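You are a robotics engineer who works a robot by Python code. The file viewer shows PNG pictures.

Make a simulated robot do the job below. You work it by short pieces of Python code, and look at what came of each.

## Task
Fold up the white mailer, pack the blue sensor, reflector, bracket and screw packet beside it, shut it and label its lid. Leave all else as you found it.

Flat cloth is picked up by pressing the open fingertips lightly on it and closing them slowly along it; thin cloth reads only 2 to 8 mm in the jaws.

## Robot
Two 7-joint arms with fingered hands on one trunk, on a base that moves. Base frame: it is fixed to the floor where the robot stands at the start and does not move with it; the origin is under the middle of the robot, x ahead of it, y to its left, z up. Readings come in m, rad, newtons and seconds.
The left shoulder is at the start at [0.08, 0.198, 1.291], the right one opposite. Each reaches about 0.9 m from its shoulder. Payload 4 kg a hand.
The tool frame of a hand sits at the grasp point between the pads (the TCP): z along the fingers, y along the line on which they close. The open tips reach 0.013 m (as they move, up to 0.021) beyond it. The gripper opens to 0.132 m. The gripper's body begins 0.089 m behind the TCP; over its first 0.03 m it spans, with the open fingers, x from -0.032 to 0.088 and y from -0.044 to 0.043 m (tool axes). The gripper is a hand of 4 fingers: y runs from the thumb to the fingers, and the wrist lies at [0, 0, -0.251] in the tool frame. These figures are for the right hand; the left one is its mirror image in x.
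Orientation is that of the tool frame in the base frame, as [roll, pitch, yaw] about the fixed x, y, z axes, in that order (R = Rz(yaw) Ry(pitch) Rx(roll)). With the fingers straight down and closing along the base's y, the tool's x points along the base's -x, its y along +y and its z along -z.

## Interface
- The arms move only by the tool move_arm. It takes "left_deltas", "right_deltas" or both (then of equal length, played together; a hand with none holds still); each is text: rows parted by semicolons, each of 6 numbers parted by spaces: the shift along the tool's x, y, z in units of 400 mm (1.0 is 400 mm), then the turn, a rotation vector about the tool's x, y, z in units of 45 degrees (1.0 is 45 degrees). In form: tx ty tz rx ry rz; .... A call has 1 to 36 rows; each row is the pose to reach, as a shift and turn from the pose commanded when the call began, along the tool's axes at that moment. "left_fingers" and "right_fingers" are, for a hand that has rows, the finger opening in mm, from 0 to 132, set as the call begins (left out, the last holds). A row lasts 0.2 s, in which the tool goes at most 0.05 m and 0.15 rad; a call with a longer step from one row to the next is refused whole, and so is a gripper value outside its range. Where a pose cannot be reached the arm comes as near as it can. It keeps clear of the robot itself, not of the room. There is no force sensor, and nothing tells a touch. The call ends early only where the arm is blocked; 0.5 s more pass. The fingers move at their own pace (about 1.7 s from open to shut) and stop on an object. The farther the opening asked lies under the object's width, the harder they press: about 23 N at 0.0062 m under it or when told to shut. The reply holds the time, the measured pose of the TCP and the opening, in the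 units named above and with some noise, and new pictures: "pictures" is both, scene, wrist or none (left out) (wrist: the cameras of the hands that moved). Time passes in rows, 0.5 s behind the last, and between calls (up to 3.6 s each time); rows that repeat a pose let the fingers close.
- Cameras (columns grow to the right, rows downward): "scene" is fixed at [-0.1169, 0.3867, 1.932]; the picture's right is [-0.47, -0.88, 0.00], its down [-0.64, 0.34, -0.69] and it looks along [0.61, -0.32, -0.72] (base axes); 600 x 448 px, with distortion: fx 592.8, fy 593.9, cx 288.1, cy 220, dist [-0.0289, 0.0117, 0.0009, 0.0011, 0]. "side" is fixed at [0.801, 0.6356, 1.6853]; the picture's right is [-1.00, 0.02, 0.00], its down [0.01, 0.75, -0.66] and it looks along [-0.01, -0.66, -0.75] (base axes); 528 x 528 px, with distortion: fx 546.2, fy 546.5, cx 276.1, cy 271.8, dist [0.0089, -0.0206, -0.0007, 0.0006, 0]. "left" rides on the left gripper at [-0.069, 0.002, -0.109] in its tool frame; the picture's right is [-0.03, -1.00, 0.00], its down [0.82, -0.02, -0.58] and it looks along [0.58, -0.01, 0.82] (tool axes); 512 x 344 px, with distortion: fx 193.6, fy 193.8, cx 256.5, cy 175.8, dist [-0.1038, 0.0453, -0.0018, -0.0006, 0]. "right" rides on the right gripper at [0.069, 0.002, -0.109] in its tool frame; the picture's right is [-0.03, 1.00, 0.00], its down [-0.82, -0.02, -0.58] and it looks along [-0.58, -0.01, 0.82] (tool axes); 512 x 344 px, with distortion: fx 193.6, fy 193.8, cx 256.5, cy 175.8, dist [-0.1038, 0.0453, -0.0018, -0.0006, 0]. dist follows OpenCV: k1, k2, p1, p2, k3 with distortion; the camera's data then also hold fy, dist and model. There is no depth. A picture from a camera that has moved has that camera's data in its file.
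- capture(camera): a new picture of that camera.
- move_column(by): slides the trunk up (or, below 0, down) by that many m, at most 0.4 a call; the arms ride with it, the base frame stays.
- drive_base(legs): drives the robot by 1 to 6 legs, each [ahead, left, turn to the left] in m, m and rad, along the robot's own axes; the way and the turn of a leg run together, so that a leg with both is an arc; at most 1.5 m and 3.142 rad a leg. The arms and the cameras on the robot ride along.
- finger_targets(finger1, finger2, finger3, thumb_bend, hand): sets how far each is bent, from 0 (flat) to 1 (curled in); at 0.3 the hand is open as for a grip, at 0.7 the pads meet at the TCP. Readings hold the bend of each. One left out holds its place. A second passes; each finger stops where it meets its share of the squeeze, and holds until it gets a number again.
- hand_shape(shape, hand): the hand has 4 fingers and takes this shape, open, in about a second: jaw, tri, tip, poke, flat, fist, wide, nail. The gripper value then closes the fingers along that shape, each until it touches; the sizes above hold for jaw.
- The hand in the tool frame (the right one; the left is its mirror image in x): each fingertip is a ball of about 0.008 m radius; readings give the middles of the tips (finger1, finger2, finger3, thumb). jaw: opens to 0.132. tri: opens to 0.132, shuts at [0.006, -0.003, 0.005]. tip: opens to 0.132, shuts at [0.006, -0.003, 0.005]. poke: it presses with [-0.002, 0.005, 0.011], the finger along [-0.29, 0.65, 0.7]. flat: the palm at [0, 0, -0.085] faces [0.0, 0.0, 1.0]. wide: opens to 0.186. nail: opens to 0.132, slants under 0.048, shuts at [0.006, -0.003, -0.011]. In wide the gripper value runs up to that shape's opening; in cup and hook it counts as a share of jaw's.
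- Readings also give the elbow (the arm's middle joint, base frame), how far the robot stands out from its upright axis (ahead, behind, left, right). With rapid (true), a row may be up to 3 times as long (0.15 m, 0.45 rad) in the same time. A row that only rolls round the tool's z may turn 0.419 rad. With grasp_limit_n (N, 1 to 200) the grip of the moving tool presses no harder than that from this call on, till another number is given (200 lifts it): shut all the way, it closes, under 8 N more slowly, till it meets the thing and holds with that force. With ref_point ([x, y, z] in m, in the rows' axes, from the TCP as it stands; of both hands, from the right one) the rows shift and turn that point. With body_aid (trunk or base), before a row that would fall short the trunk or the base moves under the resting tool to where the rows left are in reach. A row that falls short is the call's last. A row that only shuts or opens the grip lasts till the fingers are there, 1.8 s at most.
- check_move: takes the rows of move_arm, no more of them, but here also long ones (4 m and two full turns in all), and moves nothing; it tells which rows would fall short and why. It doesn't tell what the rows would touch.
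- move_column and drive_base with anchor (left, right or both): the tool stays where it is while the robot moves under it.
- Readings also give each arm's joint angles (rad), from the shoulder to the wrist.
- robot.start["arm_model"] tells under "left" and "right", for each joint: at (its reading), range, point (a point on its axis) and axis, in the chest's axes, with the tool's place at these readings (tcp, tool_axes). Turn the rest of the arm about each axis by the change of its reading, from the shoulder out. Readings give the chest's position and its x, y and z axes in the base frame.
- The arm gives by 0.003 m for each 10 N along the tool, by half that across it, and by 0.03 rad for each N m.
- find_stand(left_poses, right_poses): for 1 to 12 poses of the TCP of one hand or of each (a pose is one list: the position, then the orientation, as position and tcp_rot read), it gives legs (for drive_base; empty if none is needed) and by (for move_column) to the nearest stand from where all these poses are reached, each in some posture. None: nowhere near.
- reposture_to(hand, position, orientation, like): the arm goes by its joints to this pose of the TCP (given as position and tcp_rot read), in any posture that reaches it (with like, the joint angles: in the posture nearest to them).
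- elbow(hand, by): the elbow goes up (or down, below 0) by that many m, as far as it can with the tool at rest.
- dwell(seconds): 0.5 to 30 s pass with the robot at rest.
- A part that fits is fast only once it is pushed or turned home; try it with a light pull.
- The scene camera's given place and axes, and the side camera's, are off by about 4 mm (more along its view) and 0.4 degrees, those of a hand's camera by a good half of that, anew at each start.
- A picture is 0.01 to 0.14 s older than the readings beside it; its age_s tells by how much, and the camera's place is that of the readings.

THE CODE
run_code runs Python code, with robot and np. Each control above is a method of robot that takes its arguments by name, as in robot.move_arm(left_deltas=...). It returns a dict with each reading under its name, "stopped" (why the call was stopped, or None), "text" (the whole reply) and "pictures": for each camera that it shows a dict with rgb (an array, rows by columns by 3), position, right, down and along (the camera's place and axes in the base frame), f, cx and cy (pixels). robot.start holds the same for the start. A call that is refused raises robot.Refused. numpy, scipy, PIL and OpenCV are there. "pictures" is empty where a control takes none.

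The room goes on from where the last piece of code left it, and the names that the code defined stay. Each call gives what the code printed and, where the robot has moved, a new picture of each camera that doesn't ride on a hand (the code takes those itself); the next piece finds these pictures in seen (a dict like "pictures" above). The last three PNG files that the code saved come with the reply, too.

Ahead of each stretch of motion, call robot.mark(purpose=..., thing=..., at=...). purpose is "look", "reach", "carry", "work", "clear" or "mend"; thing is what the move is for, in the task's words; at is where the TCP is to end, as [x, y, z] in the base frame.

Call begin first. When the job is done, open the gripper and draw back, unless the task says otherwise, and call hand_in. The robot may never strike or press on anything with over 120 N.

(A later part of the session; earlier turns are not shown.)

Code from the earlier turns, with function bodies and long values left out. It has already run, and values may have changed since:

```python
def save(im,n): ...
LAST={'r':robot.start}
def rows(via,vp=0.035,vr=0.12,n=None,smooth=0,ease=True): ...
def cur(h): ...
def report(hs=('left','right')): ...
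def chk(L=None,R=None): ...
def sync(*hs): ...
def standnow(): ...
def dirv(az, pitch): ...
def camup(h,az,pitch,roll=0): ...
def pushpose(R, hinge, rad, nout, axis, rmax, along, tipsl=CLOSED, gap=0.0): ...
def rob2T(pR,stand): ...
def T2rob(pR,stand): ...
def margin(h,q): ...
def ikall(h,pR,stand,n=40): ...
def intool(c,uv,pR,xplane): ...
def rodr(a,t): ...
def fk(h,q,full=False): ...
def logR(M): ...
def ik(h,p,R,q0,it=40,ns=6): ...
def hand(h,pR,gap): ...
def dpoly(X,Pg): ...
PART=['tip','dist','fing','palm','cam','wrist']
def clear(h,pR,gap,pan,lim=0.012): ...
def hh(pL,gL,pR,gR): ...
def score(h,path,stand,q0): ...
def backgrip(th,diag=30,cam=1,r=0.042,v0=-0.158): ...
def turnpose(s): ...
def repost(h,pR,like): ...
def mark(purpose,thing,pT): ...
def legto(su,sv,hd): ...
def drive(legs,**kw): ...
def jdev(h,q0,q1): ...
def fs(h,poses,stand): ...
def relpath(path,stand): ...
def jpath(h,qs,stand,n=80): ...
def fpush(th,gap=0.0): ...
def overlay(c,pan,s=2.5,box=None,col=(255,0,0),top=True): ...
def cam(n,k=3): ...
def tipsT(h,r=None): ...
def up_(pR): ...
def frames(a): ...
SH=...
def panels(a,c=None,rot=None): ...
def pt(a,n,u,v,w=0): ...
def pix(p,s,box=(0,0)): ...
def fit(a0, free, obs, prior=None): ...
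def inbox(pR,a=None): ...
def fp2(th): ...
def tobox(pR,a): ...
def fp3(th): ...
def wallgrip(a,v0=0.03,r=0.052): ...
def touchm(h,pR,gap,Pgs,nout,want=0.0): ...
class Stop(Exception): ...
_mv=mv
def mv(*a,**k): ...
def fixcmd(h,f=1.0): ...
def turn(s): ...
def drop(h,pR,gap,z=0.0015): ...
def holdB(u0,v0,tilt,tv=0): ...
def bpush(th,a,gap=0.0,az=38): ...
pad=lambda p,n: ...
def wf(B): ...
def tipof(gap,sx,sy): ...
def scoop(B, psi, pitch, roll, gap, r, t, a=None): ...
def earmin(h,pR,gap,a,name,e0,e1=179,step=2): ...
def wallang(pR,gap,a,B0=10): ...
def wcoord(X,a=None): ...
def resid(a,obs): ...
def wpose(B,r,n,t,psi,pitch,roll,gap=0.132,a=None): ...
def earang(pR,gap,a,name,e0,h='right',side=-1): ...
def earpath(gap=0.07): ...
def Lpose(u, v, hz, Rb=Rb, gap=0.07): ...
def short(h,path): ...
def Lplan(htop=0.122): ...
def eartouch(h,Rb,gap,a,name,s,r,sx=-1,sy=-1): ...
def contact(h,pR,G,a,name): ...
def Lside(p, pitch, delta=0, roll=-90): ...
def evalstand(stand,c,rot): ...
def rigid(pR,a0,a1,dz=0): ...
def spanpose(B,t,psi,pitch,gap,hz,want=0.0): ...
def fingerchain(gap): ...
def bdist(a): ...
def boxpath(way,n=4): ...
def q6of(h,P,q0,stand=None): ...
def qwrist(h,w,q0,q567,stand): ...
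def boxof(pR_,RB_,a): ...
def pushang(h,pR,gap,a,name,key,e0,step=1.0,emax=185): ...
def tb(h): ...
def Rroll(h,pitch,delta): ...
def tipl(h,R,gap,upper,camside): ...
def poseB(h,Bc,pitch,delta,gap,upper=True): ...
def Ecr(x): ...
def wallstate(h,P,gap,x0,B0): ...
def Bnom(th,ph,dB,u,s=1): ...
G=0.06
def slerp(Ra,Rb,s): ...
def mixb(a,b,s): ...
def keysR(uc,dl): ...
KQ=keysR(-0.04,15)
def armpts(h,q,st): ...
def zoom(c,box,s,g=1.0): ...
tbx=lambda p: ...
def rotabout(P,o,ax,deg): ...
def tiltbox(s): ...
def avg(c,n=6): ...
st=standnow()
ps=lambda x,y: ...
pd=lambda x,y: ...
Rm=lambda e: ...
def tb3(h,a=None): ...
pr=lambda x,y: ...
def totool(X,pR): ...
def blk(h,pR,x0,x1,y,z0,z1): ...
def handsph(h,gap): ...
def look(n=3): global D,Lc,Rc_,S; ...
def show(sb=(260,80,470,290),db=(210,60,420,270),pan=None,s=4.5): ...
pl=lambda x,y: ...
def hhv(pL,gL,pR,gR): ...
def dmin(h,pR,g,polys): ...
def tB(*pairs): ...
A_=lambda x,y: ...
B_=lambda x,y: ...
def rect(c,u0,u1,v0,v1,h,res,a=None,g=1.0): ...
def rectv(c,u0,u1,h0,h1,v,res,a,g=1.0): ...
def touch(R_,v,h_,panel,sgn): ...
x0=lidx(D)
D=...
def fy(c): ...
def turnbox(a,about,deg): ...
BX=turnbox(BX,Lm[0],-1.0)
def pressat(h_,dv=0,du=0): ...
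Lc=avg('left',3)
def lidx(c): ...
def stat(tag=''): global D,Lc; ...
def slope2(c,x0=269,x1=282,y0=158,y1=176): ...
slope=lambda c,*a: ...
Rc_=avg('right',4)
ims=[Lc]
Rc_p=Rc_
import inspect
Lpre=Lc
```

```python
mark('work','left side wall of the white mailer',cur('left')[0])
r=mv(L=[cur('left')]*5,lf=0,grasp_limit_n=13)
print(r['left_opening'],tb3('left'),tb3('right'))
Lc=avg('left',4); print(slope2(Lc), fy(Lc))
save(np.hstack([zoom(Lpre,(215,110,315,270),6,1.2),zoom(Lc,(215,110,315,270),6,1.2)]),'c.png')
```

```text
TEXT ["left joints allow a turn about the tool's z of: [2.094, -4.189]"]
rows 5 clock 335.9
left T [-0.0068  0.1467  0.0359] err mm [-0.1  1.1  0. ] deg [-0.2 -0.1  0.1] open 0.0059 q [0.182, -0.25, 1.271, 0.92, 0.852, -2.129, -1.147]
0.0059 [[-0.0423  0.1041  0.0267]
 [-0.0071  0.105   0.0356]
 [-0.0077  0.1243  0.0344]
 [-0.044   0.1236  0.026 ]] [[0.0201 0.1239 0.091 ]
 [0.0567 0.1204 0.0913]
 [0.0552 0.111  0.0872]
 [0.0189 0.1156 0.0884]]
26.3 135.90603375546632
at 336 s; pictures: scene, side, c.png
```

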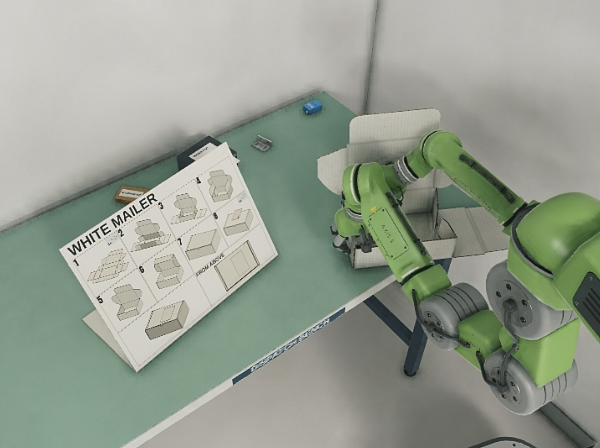

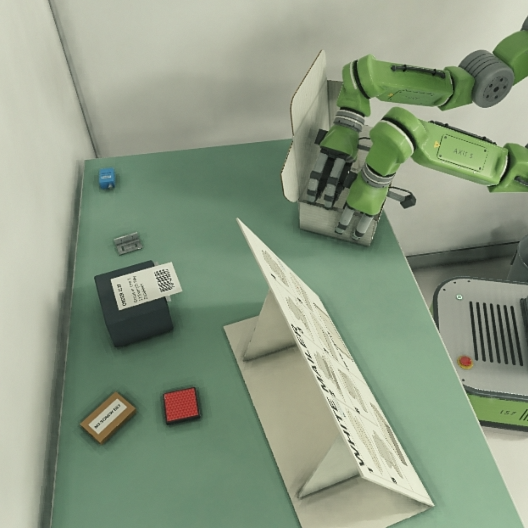

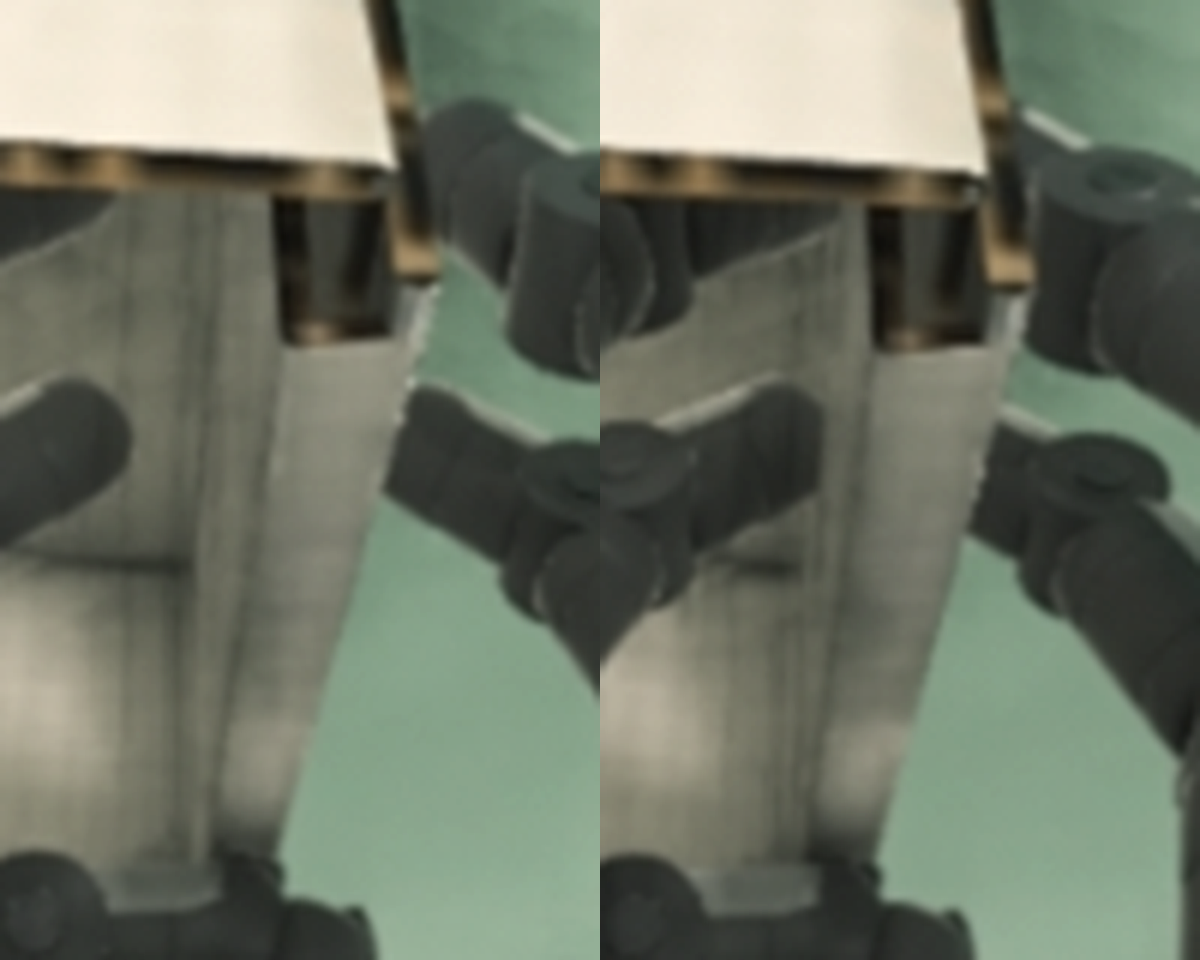

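```python
Lpin=Lc
mark('clear','left side wall of the white mailer',cur('right')[0]+[0,0,0.028])
p,R=cur('right')
Rp=[(p,R)]*4+[(p+[0,0,z],R) for z in (0.003,0.006,0.009,0.012,0.016,0.022,0.028)]
r=mv(L=[cur('left')]*len(Rp),R=Rp,lf=24)
print(r['left_opening'],tb3('left'),tb3('right'))
look(4); print(slope2(Lc), fy(Lc), 92-(x0-lidx(D))/2.9)
show()
save(np.hstack([zoom(c,(215,110,315,270),6,1.2) for c in (Lpre,Lpin,Lc)]),'c.png')
```

```text
TEXT ["left joints allow a turn about the tool's z of: [2.094, -4.189]", "right joints allow a turn about the tool's z of: [3.316, -2.793]"]
rows 11 clock 340.1
left T [-0.0068  0.1468  0.0359] err mm [-0.   1.3  0. ] deg [-0.1  0.   0.2] open 0.0228 q [0.182, -0.262, 1.279, 0.927, 0.855, -2.135, -1.141]
right T [0.0441 0.11   0.1016] err mm [ 0.3 -1.4 -1.8] deg [-0.1  0.1  0.1] open 0.0001 q [-0.511, 0.555, 0.368, 1.012, 0.984, -1.59, -0.237]
0.0228 [[-0.0406  0.0913  0.0279]
 [-0.0064  0.0935  0.0359]
 [-0.0083  0.1336  0.0353]
 [-0.0445  0.1318  0.0252]] [[0.019  0.1195 0.1017]
 [0.055  0.1168 0.1032]
 [0.0555 0.1097 0.0995]
 [0.0175 0.1122 0.0971]]
Traceback (most recent call last):
  File "code244", line 7, in <module>
    look(4); print(slope2(Lc), fy(Lc), 92-(x0-lidx(D))/2.9)
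                   ~~~~~~^^^^
  File "code238", line 7, in slope2
    P.append((x,y0+k+(th-col[k])/(col[k+1]-col[k])))
                                  ~~~^^^^^
IndexError: index 18 is out of bounds for axis 0 with size 18
at 340 s; pictures: scene, side
```

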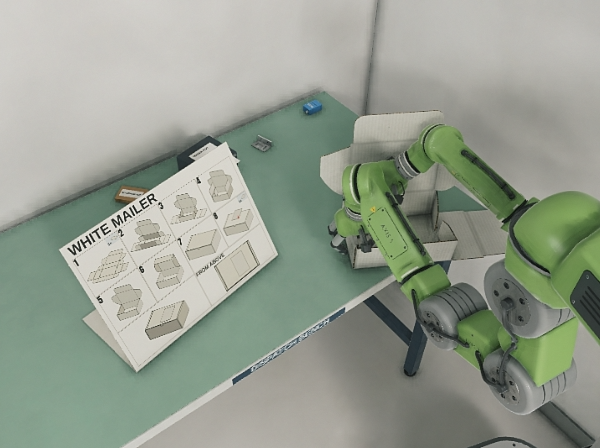

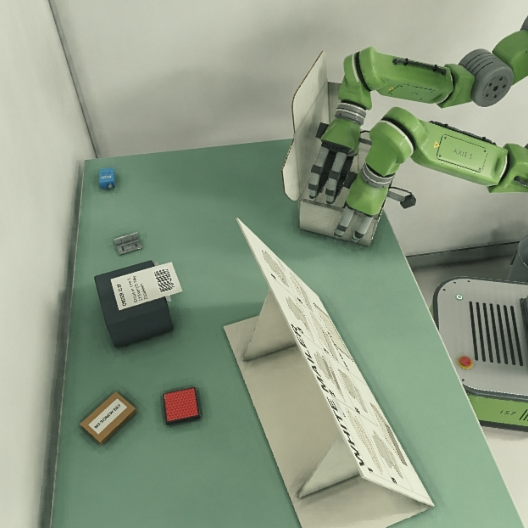

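```python
print(fy(Lc), 92-(x0-lidx(D))/2.9)
show()
save(np.hstack([zoom(c,(215,110,315,270),6,1.2) for c in (Lpre,Lpin,Lc)]),'c.png')
```

```text
134.7480723060378 86.27588027862636
at 340 s; pictures: a.png, b.png, c.png
```

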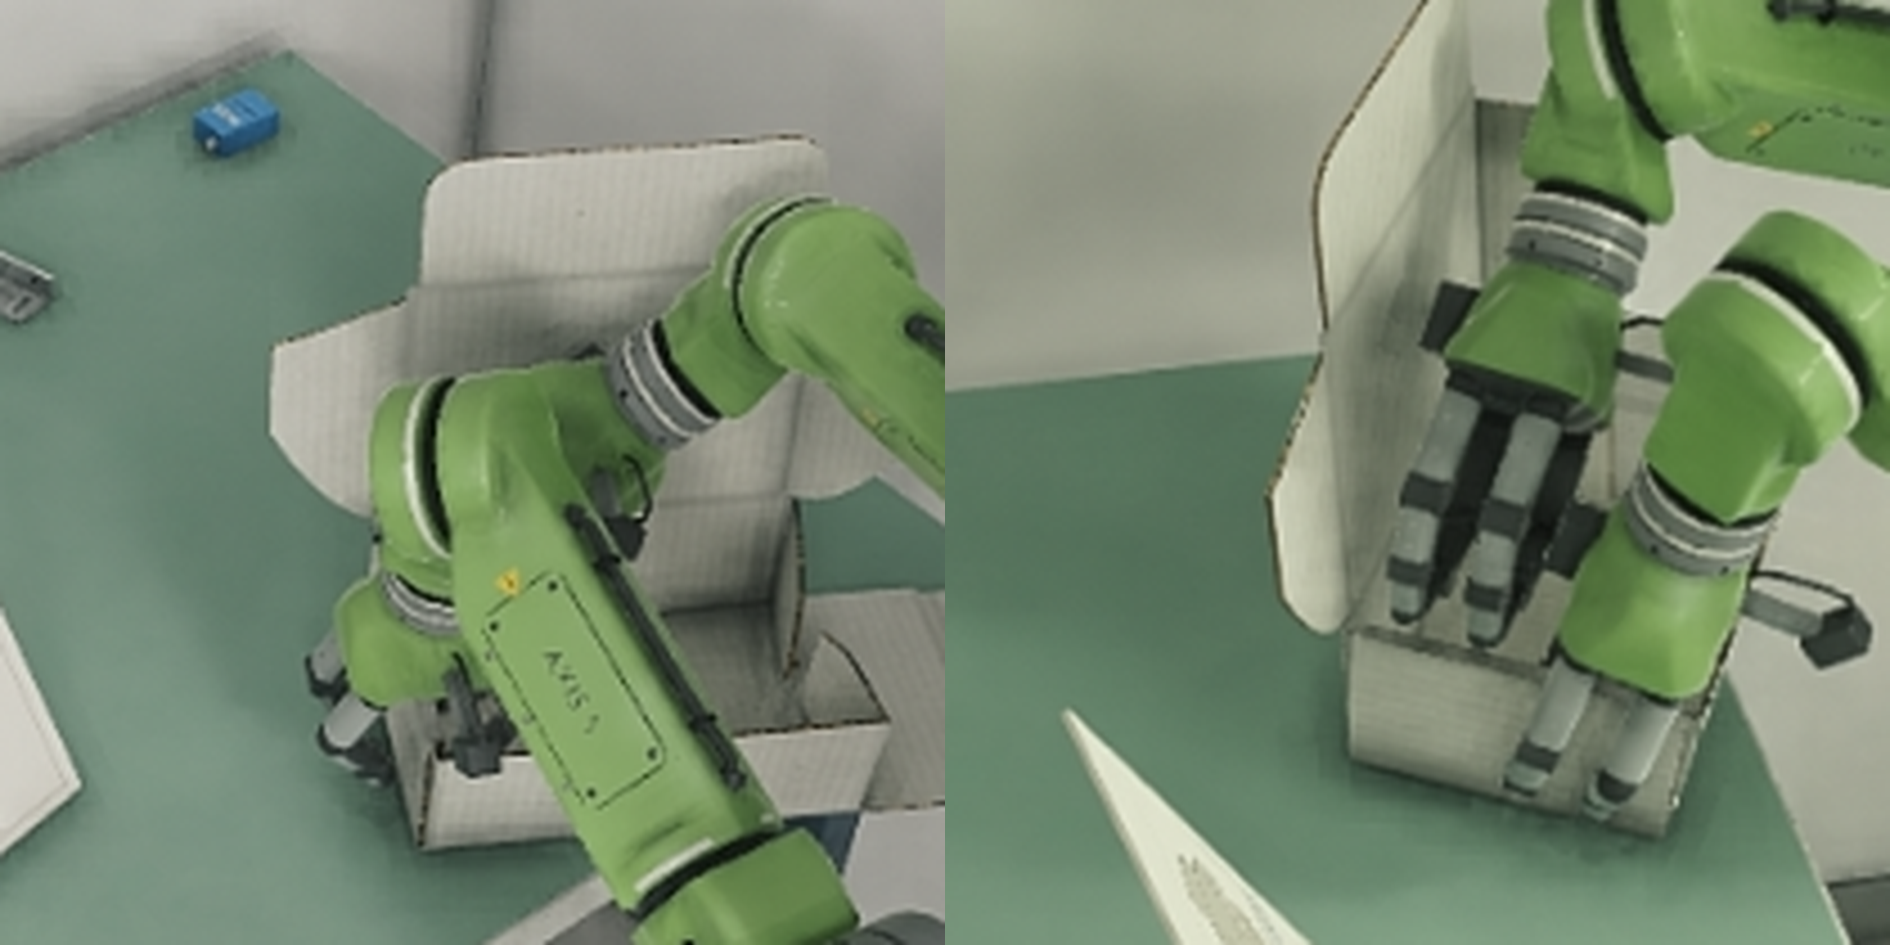

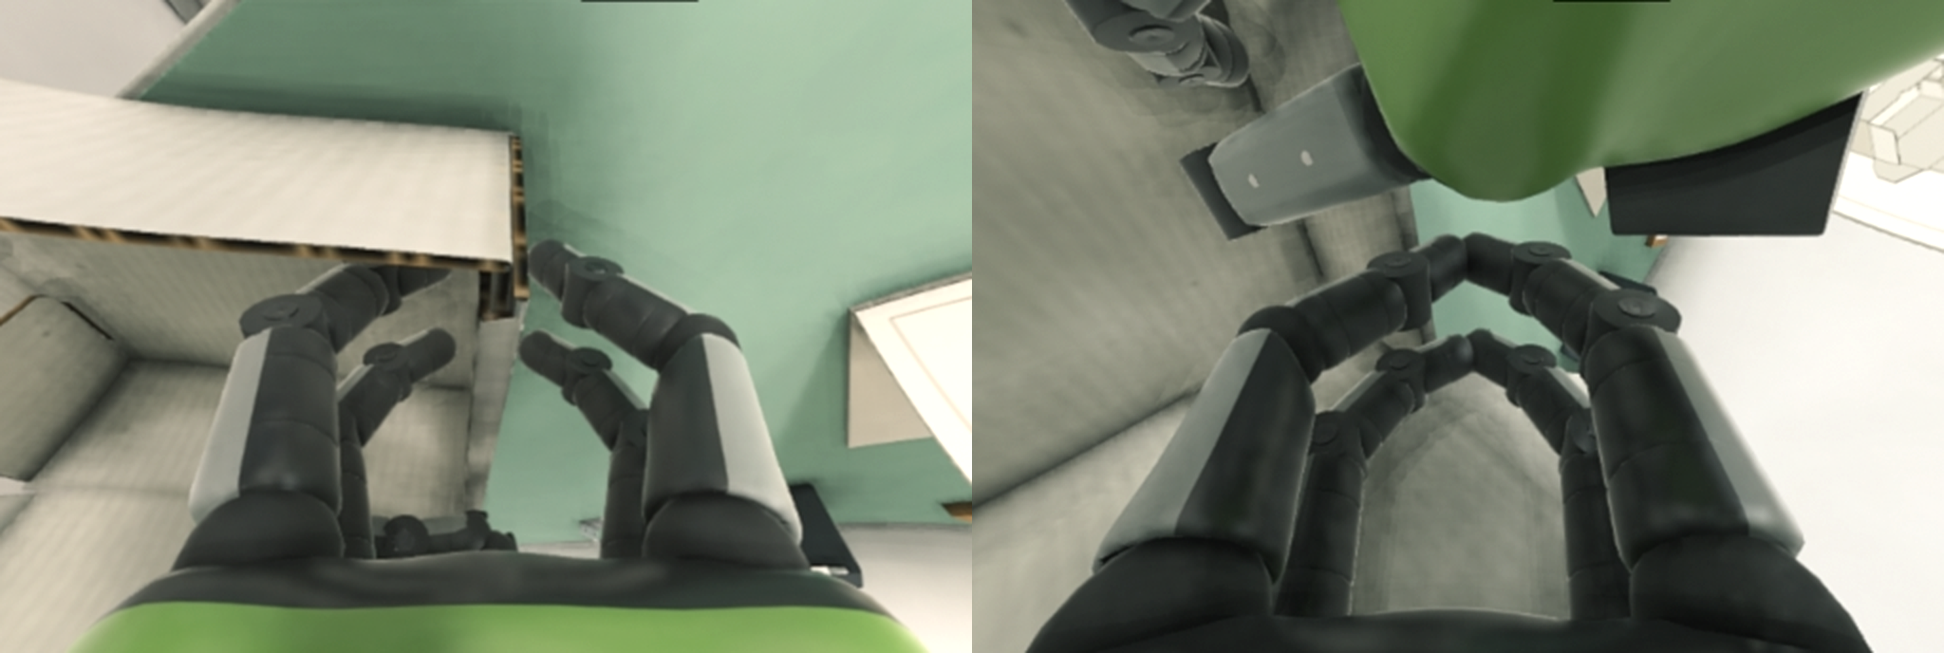

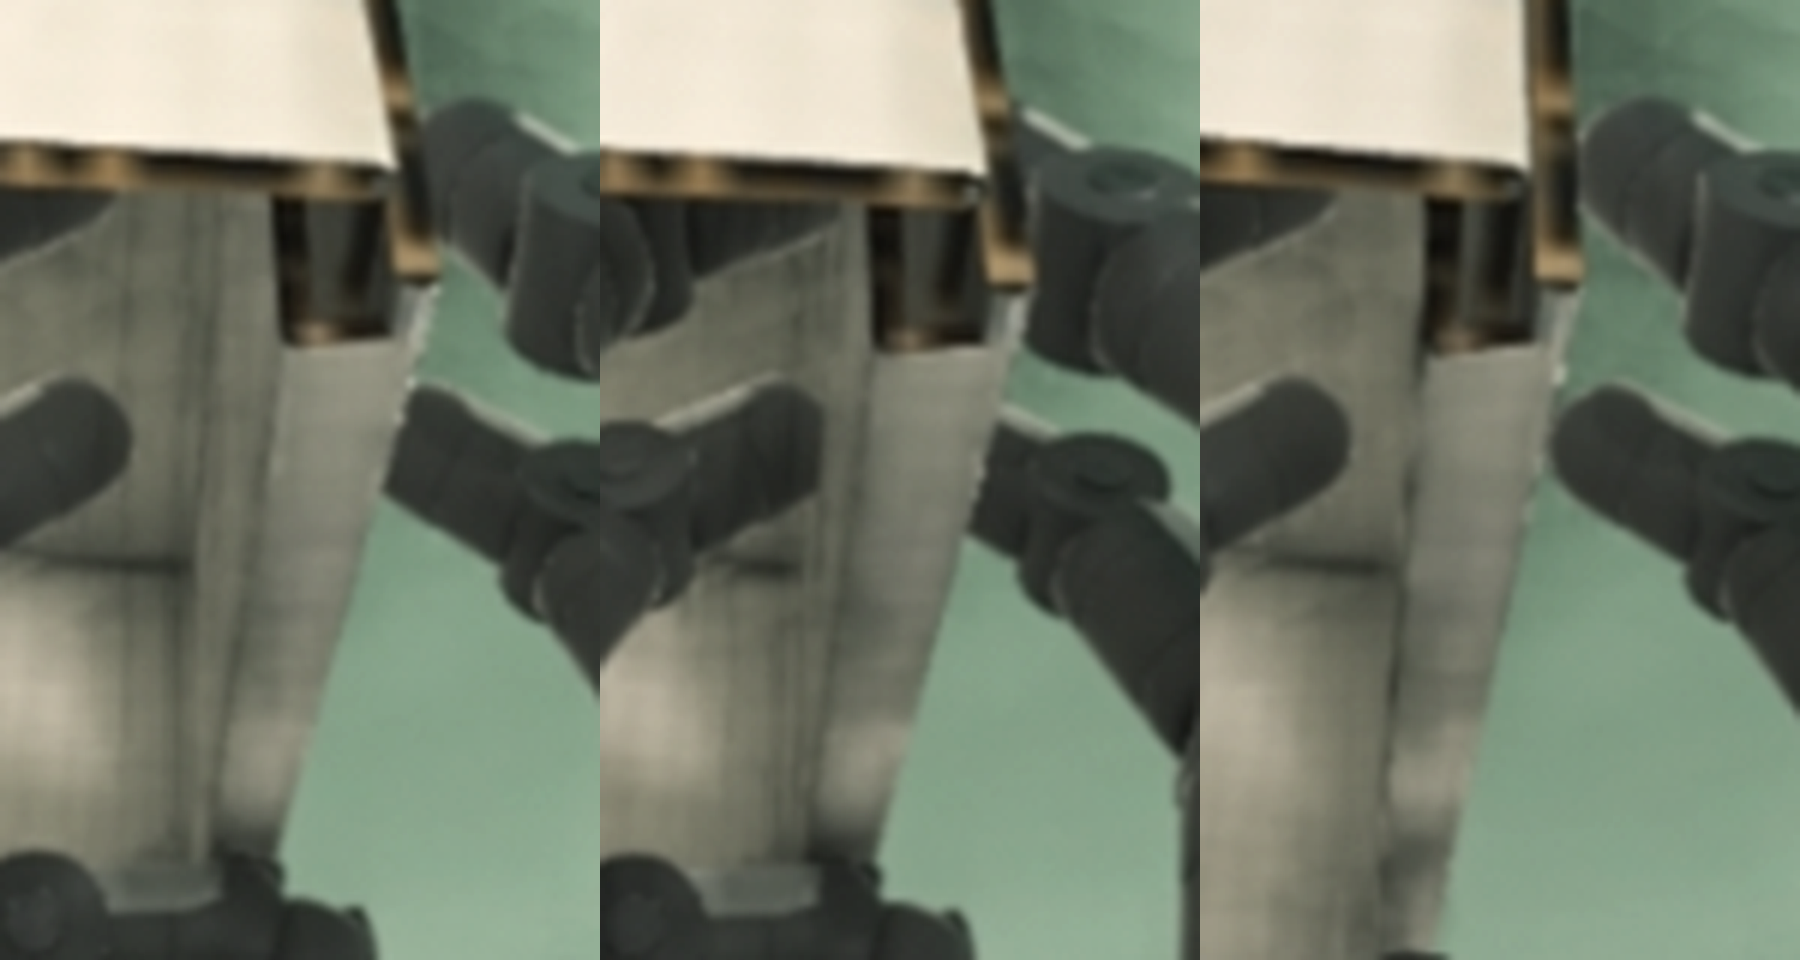

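```python
print({k:np.round(v,4).tolist() for k,v in SH.items()})
print([ (np.round(p,3).tolist()) for p,R in KQ], G, st, PART)
BX.update(F=85.5,B=86.3,lid=0,dL=3)
S=avg('scene',8); D=avg('side',8)
save(overlay(S,panels(BX),6,(310,95,520,285)),'a.png'); save(zoom(S,(310,95,520,285),6),'b.png'); save(np.hstack([overlay(D,panels(BX),5,(270,35,410,255)),zoom(D,(270,35,410,255),5)]),'c.png')
```

```text
{'base': [[-0.0775, -0.1175], [0.0775, -0.1175], [0.0775, 0.1175], [-0.0775, 0.1175]], 'F': [[-0.156, -0.115], [-0.0775, -0.115], [-0.0775, 0.115], [-0.156, 0.115]], 'B': [[0.0775, -0.115], [0.156, -0.115], [0.156, 0.115], [0.0775, 0.115]], 'lid': [[0.156, -0.108], [0.304, -0.108], [0.304, 0.108], [0.156, 0.108]], 'tuck': [[0.304, -0.103], [0.362, -0.103], [0.377, -0.088], [0.377, 0.088], [0.362, 0.103], [0.304, 0.103]], 'eFL': [[-0.0795, 0.115], [-0.154, 0.115], [-0.151, 0.166], [-0.138, 0.189], [-0.0805, 0.189]], 'eBL': [[0.0795, 0.115], [0.154, 0.115], [0.151, 0.166], [0.138, 0.189], [0.0805, 0.189]], 'dL': [[0.157, 0.108], [0.298, 0.108], [0.274, 0.178], [0.219, 0.178], [0.19, 0.157], [0.168, 0.133]], 'oL': [[-0.0775, 0.1175], [0.0775, 0.1175], [0.0775, 0.197], [-0.0775, 0.197]], 'iL': [[-0.075, 0.204], [0.075, 0.204], [0.071, 0.282], [-0.071, 0.282]], 'eFR': [[-0.0795, -0.115], [-0.154, -0.115], [-0.151, -0.166], [-0.138, -0.189], [-0.0805, -0.189]], 'eBR': [[0.0795, -0.115], [0.154, -0.115], [0.151, -0.166], [0.138, -0.189], [0.0805, -0.189]], 'dR': [[0.157, -0.108], [0.298, -0.108], [0.274, -0.178], [0.219, -0.178], [0.19, -0.157], [0.168, -0.133]], 'oR': [[-0.0775, -0.1175], [0.0775, -0.1175], [0.0775, -0.197], [-0.0775, -0.197]], 'iR': [[-0.075, -0.204], [0.075, -0.204], [0.071, -0.282], [-0.071, -0.282]]}
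[[-0.024, -0.269, -0.07], [-0.024, -0.269, -0.02], [-0.024, -0.26, 0.016], [-0.024, -0.24, 0.049], [-0.024, -0.207, 0.076], [-0.024, -0.171, 0.088], [-0.024, -0.139, 0.091], [-0.023, -0.116, 0.084], [-0.023, -0.102, 0.075], [-0.023, -0.098, 0.069], [-0.022, -0.094, 0.061]] 0.06 (np.float64(-0.6115393842049774), np.float64(0.09474467345277507), np.float64(-20.32669554291906), np.float64(1.2816)) ['tip', 'dist', 'fing', 'palm', 'cam', 'wrist']
at 340 s; pictures: a.png, b.png, c.png
```

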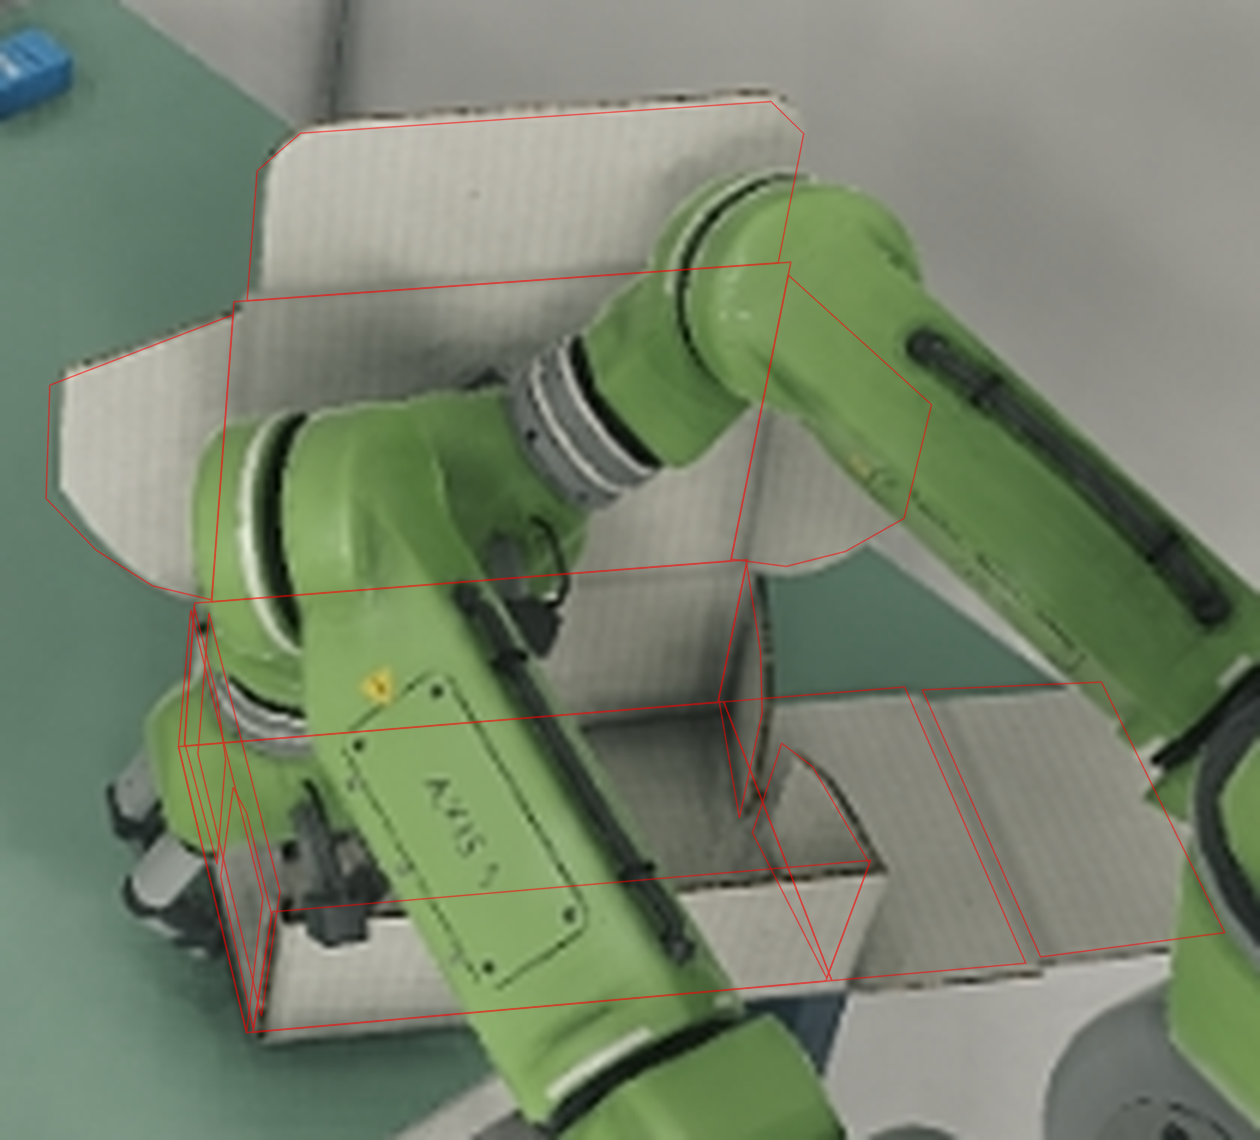

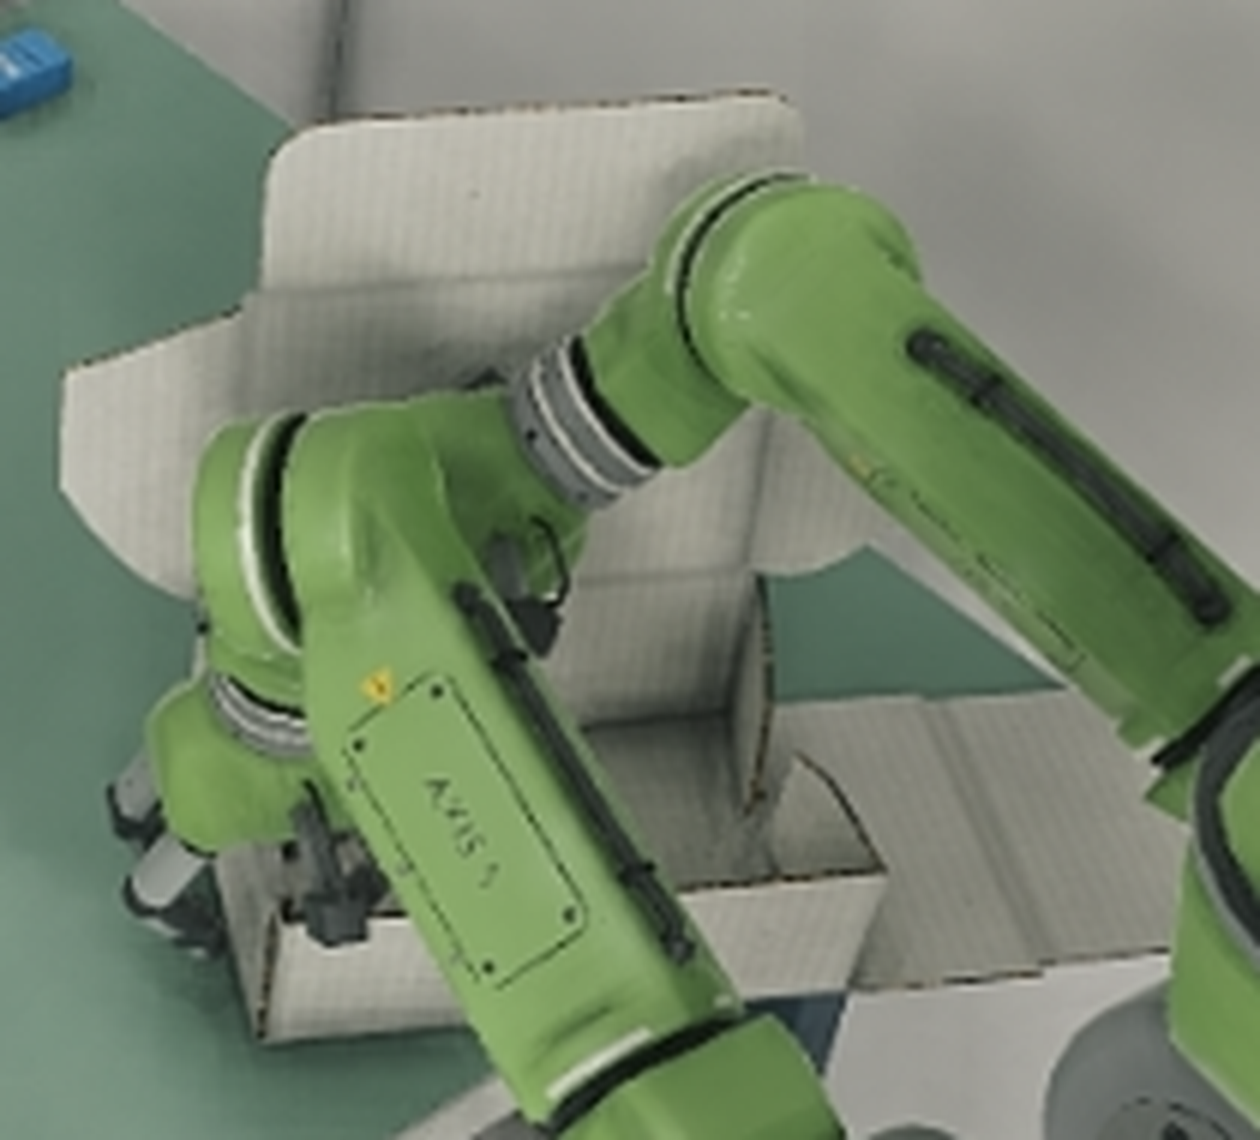

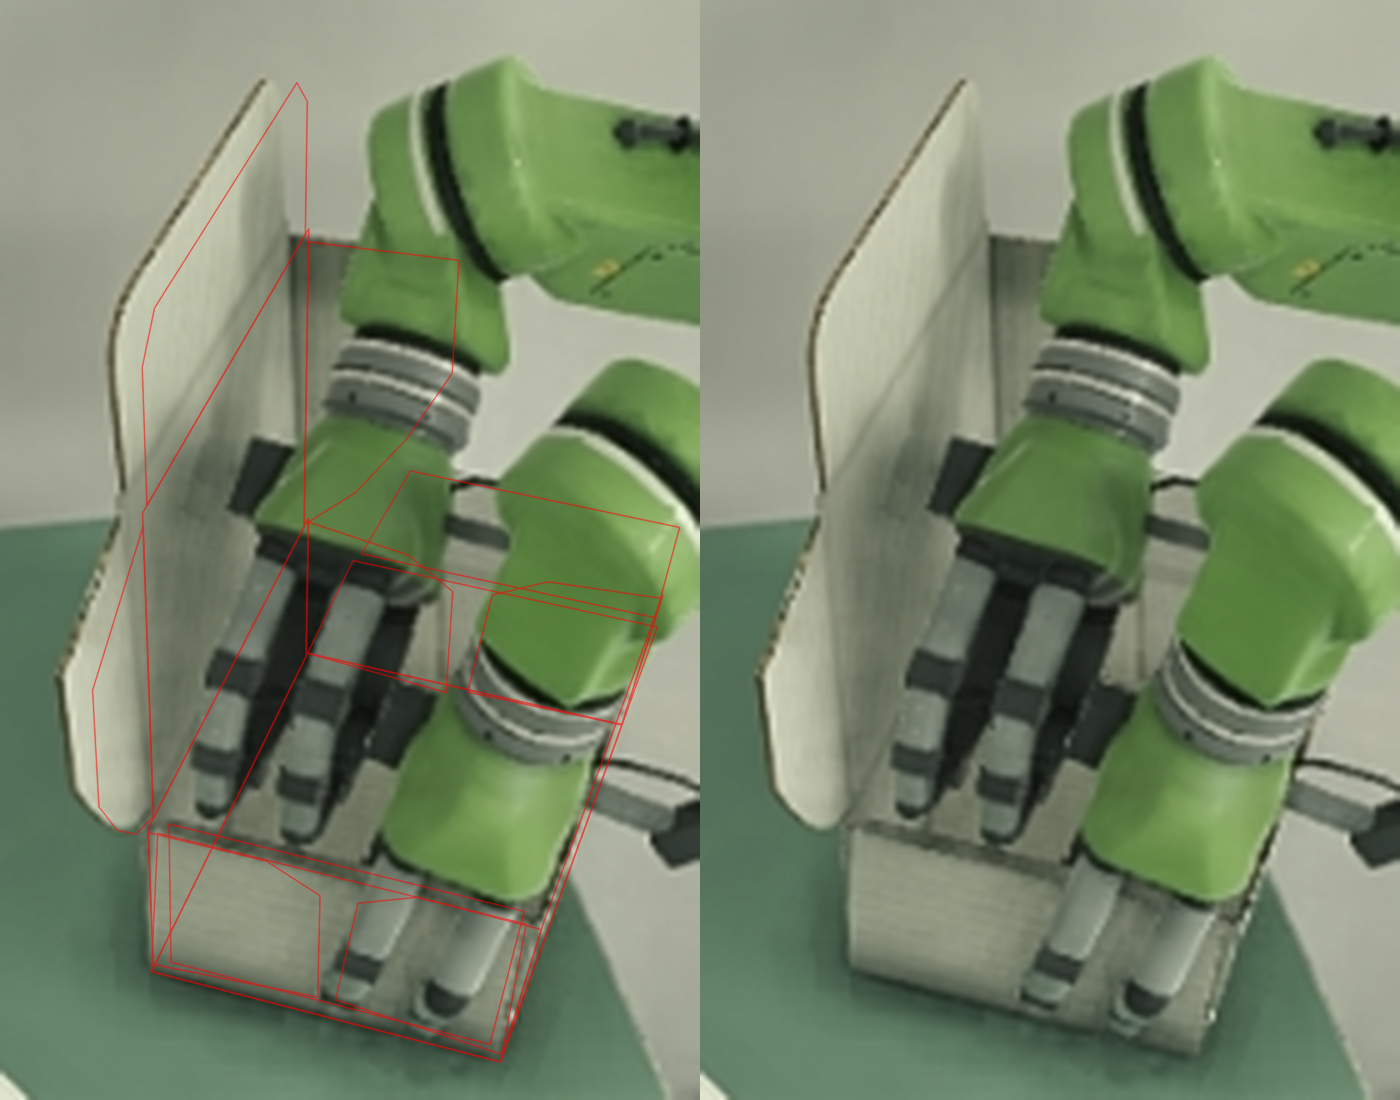

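```python
s_=lambda x,y:pix((x,y),6,(310,95)); d_=lambda x,y:pix((x-700,y),5,(270,35))
obs=[(S,s_(886,875),'F',(-0.156,-0.115)),(S,s_(278,915),'F',(-0.156,0.115)),(S,s_(262,1040),'base',(-0.0775,0.1175,-0.002)),
(S,s_(900,985),'oR',(-0.0775,-0.12),(-0.0775,-0.19)),(S,s_(1000,975),'oR',(-0.0775,-0.12),(-0.0775,-0.19)),
(S,s_(800,703),'oR',(0.0775,-0.12),(0.0775,-0.19)),(S,s_(900,697),'oR',(0.0775,-0.12),(0.0775,-0.19)),(S,s_(1040,970),'oR',(-0.0775,-0.197)),(S,s_(920,696),'oR',(0.0775,-0.197)),
(S,s_(245,297),'lid',(0.304,0.108)),(S,s_(66,372),'dL',(0.274,0.178)),(S,s_(400,116),'tuck',(0.377,0.08),(0.377,-0.08)),(S,s_(700,96),'tuck',(0.377,0.08),(0.377,-0.08)),
(D,d_(987,222),'lid',(0.304,-0.108)),(D,d_(823,492),'lid',(0.304,0.108)),(D,d_(758,675),'dL',(0.274,0.178)),(D,d_(853,968),'base',(0.0775,0.1175,-0.002)),(D,d_(1200,1055),'base',(-0.0775,0.1175,-0.002)),
(D,d_(850,825),'oL',(0.0775,0.197)),(D,d_(900,175),'tuck',(0.377,0.08),(0.377,-0.08)),(S,s_(850,556),'dR',(0.19,-0.157),(0.168,-0.133))]
BX.setdefault('tuck',0)
B2=fit(BX,['cu','cv','rot','F','B','lid','dL','oR','tuck'],obs)
print(resid(B2,obs) if 'resid' in globals() else '')
pan=panels(B2)
save(overlay(S,pan,6,(310,95,520,285)),'a.png'); save(overlay(Lc,pan,3),'b.png'); save(overlay(D,pan,5,(270,35,410,255)),'c.png')
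```

```text
{'cu': (-0.0482, 0.0009), 'cv': (0.0331, 0.0011), 'rot': (-32.9491, 0.3072), 'F': (82.6266, 1.5526), 'B': (93.52, 2.5607), 'lid': (-15.2268, 4.0165), 'dL': (-2.2852, 2.1803), 'oR': (-2.2012, 1.9712), 'tuck': (5.6443, 2.47)} rms 0.65 max 1.69
[('F', (-0.156, -0.115), np.float64(1.4)), ('F', (-0.156, 0.115), np.float64(2.8)), ('base', (-0.0775, 0.1175, -0.002), np.float64(3.5)), ('oR', (-0.0775, -0.12), np.float64(2.0)), ('oR', (-0.0775, -0.12), np.float64(0.2)), ('oR', (0.0775, -0.12), np.float64(0.9)), ('oR', (0.0775, -0.12), np.float64(0.3)), ('oR', (-0.0775, -0.197), np.float64(1.5)), ('oR', (0.0775, -0.197), np.float64(0.3)), ('lid', (0.304, 0.108), np.float64(3.9)), ('dL', (0.274, 0.178), np.float64(3.3)), ('tuck', (0.377, 0.08), np.float64(2.3)), ('tuck', (0.377, 0.08), np.float64(1.4)), ('lid', (0.304, -0.108), np.float64(2.5)), ('lid', (0.304, 0.108), np.float64(4.0)), ('dL', (0.274, 0.178), np.float64(1.4)), ('base', (0.0775, 0.1175, -0.002), np.float64(1.8)), ('base', (-0.0775, 0.1175, -0.002), np.float64(0.8)), ('oL', (0.0775, 0.197), np.float64(4.4)), ('tuck', (0.377, 0.08), np.float64(1.9)), ('dR', (0.19, -0.157), np.float64(1.4))]
at 340 s; pictures: a.png, b.png, c.png
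```

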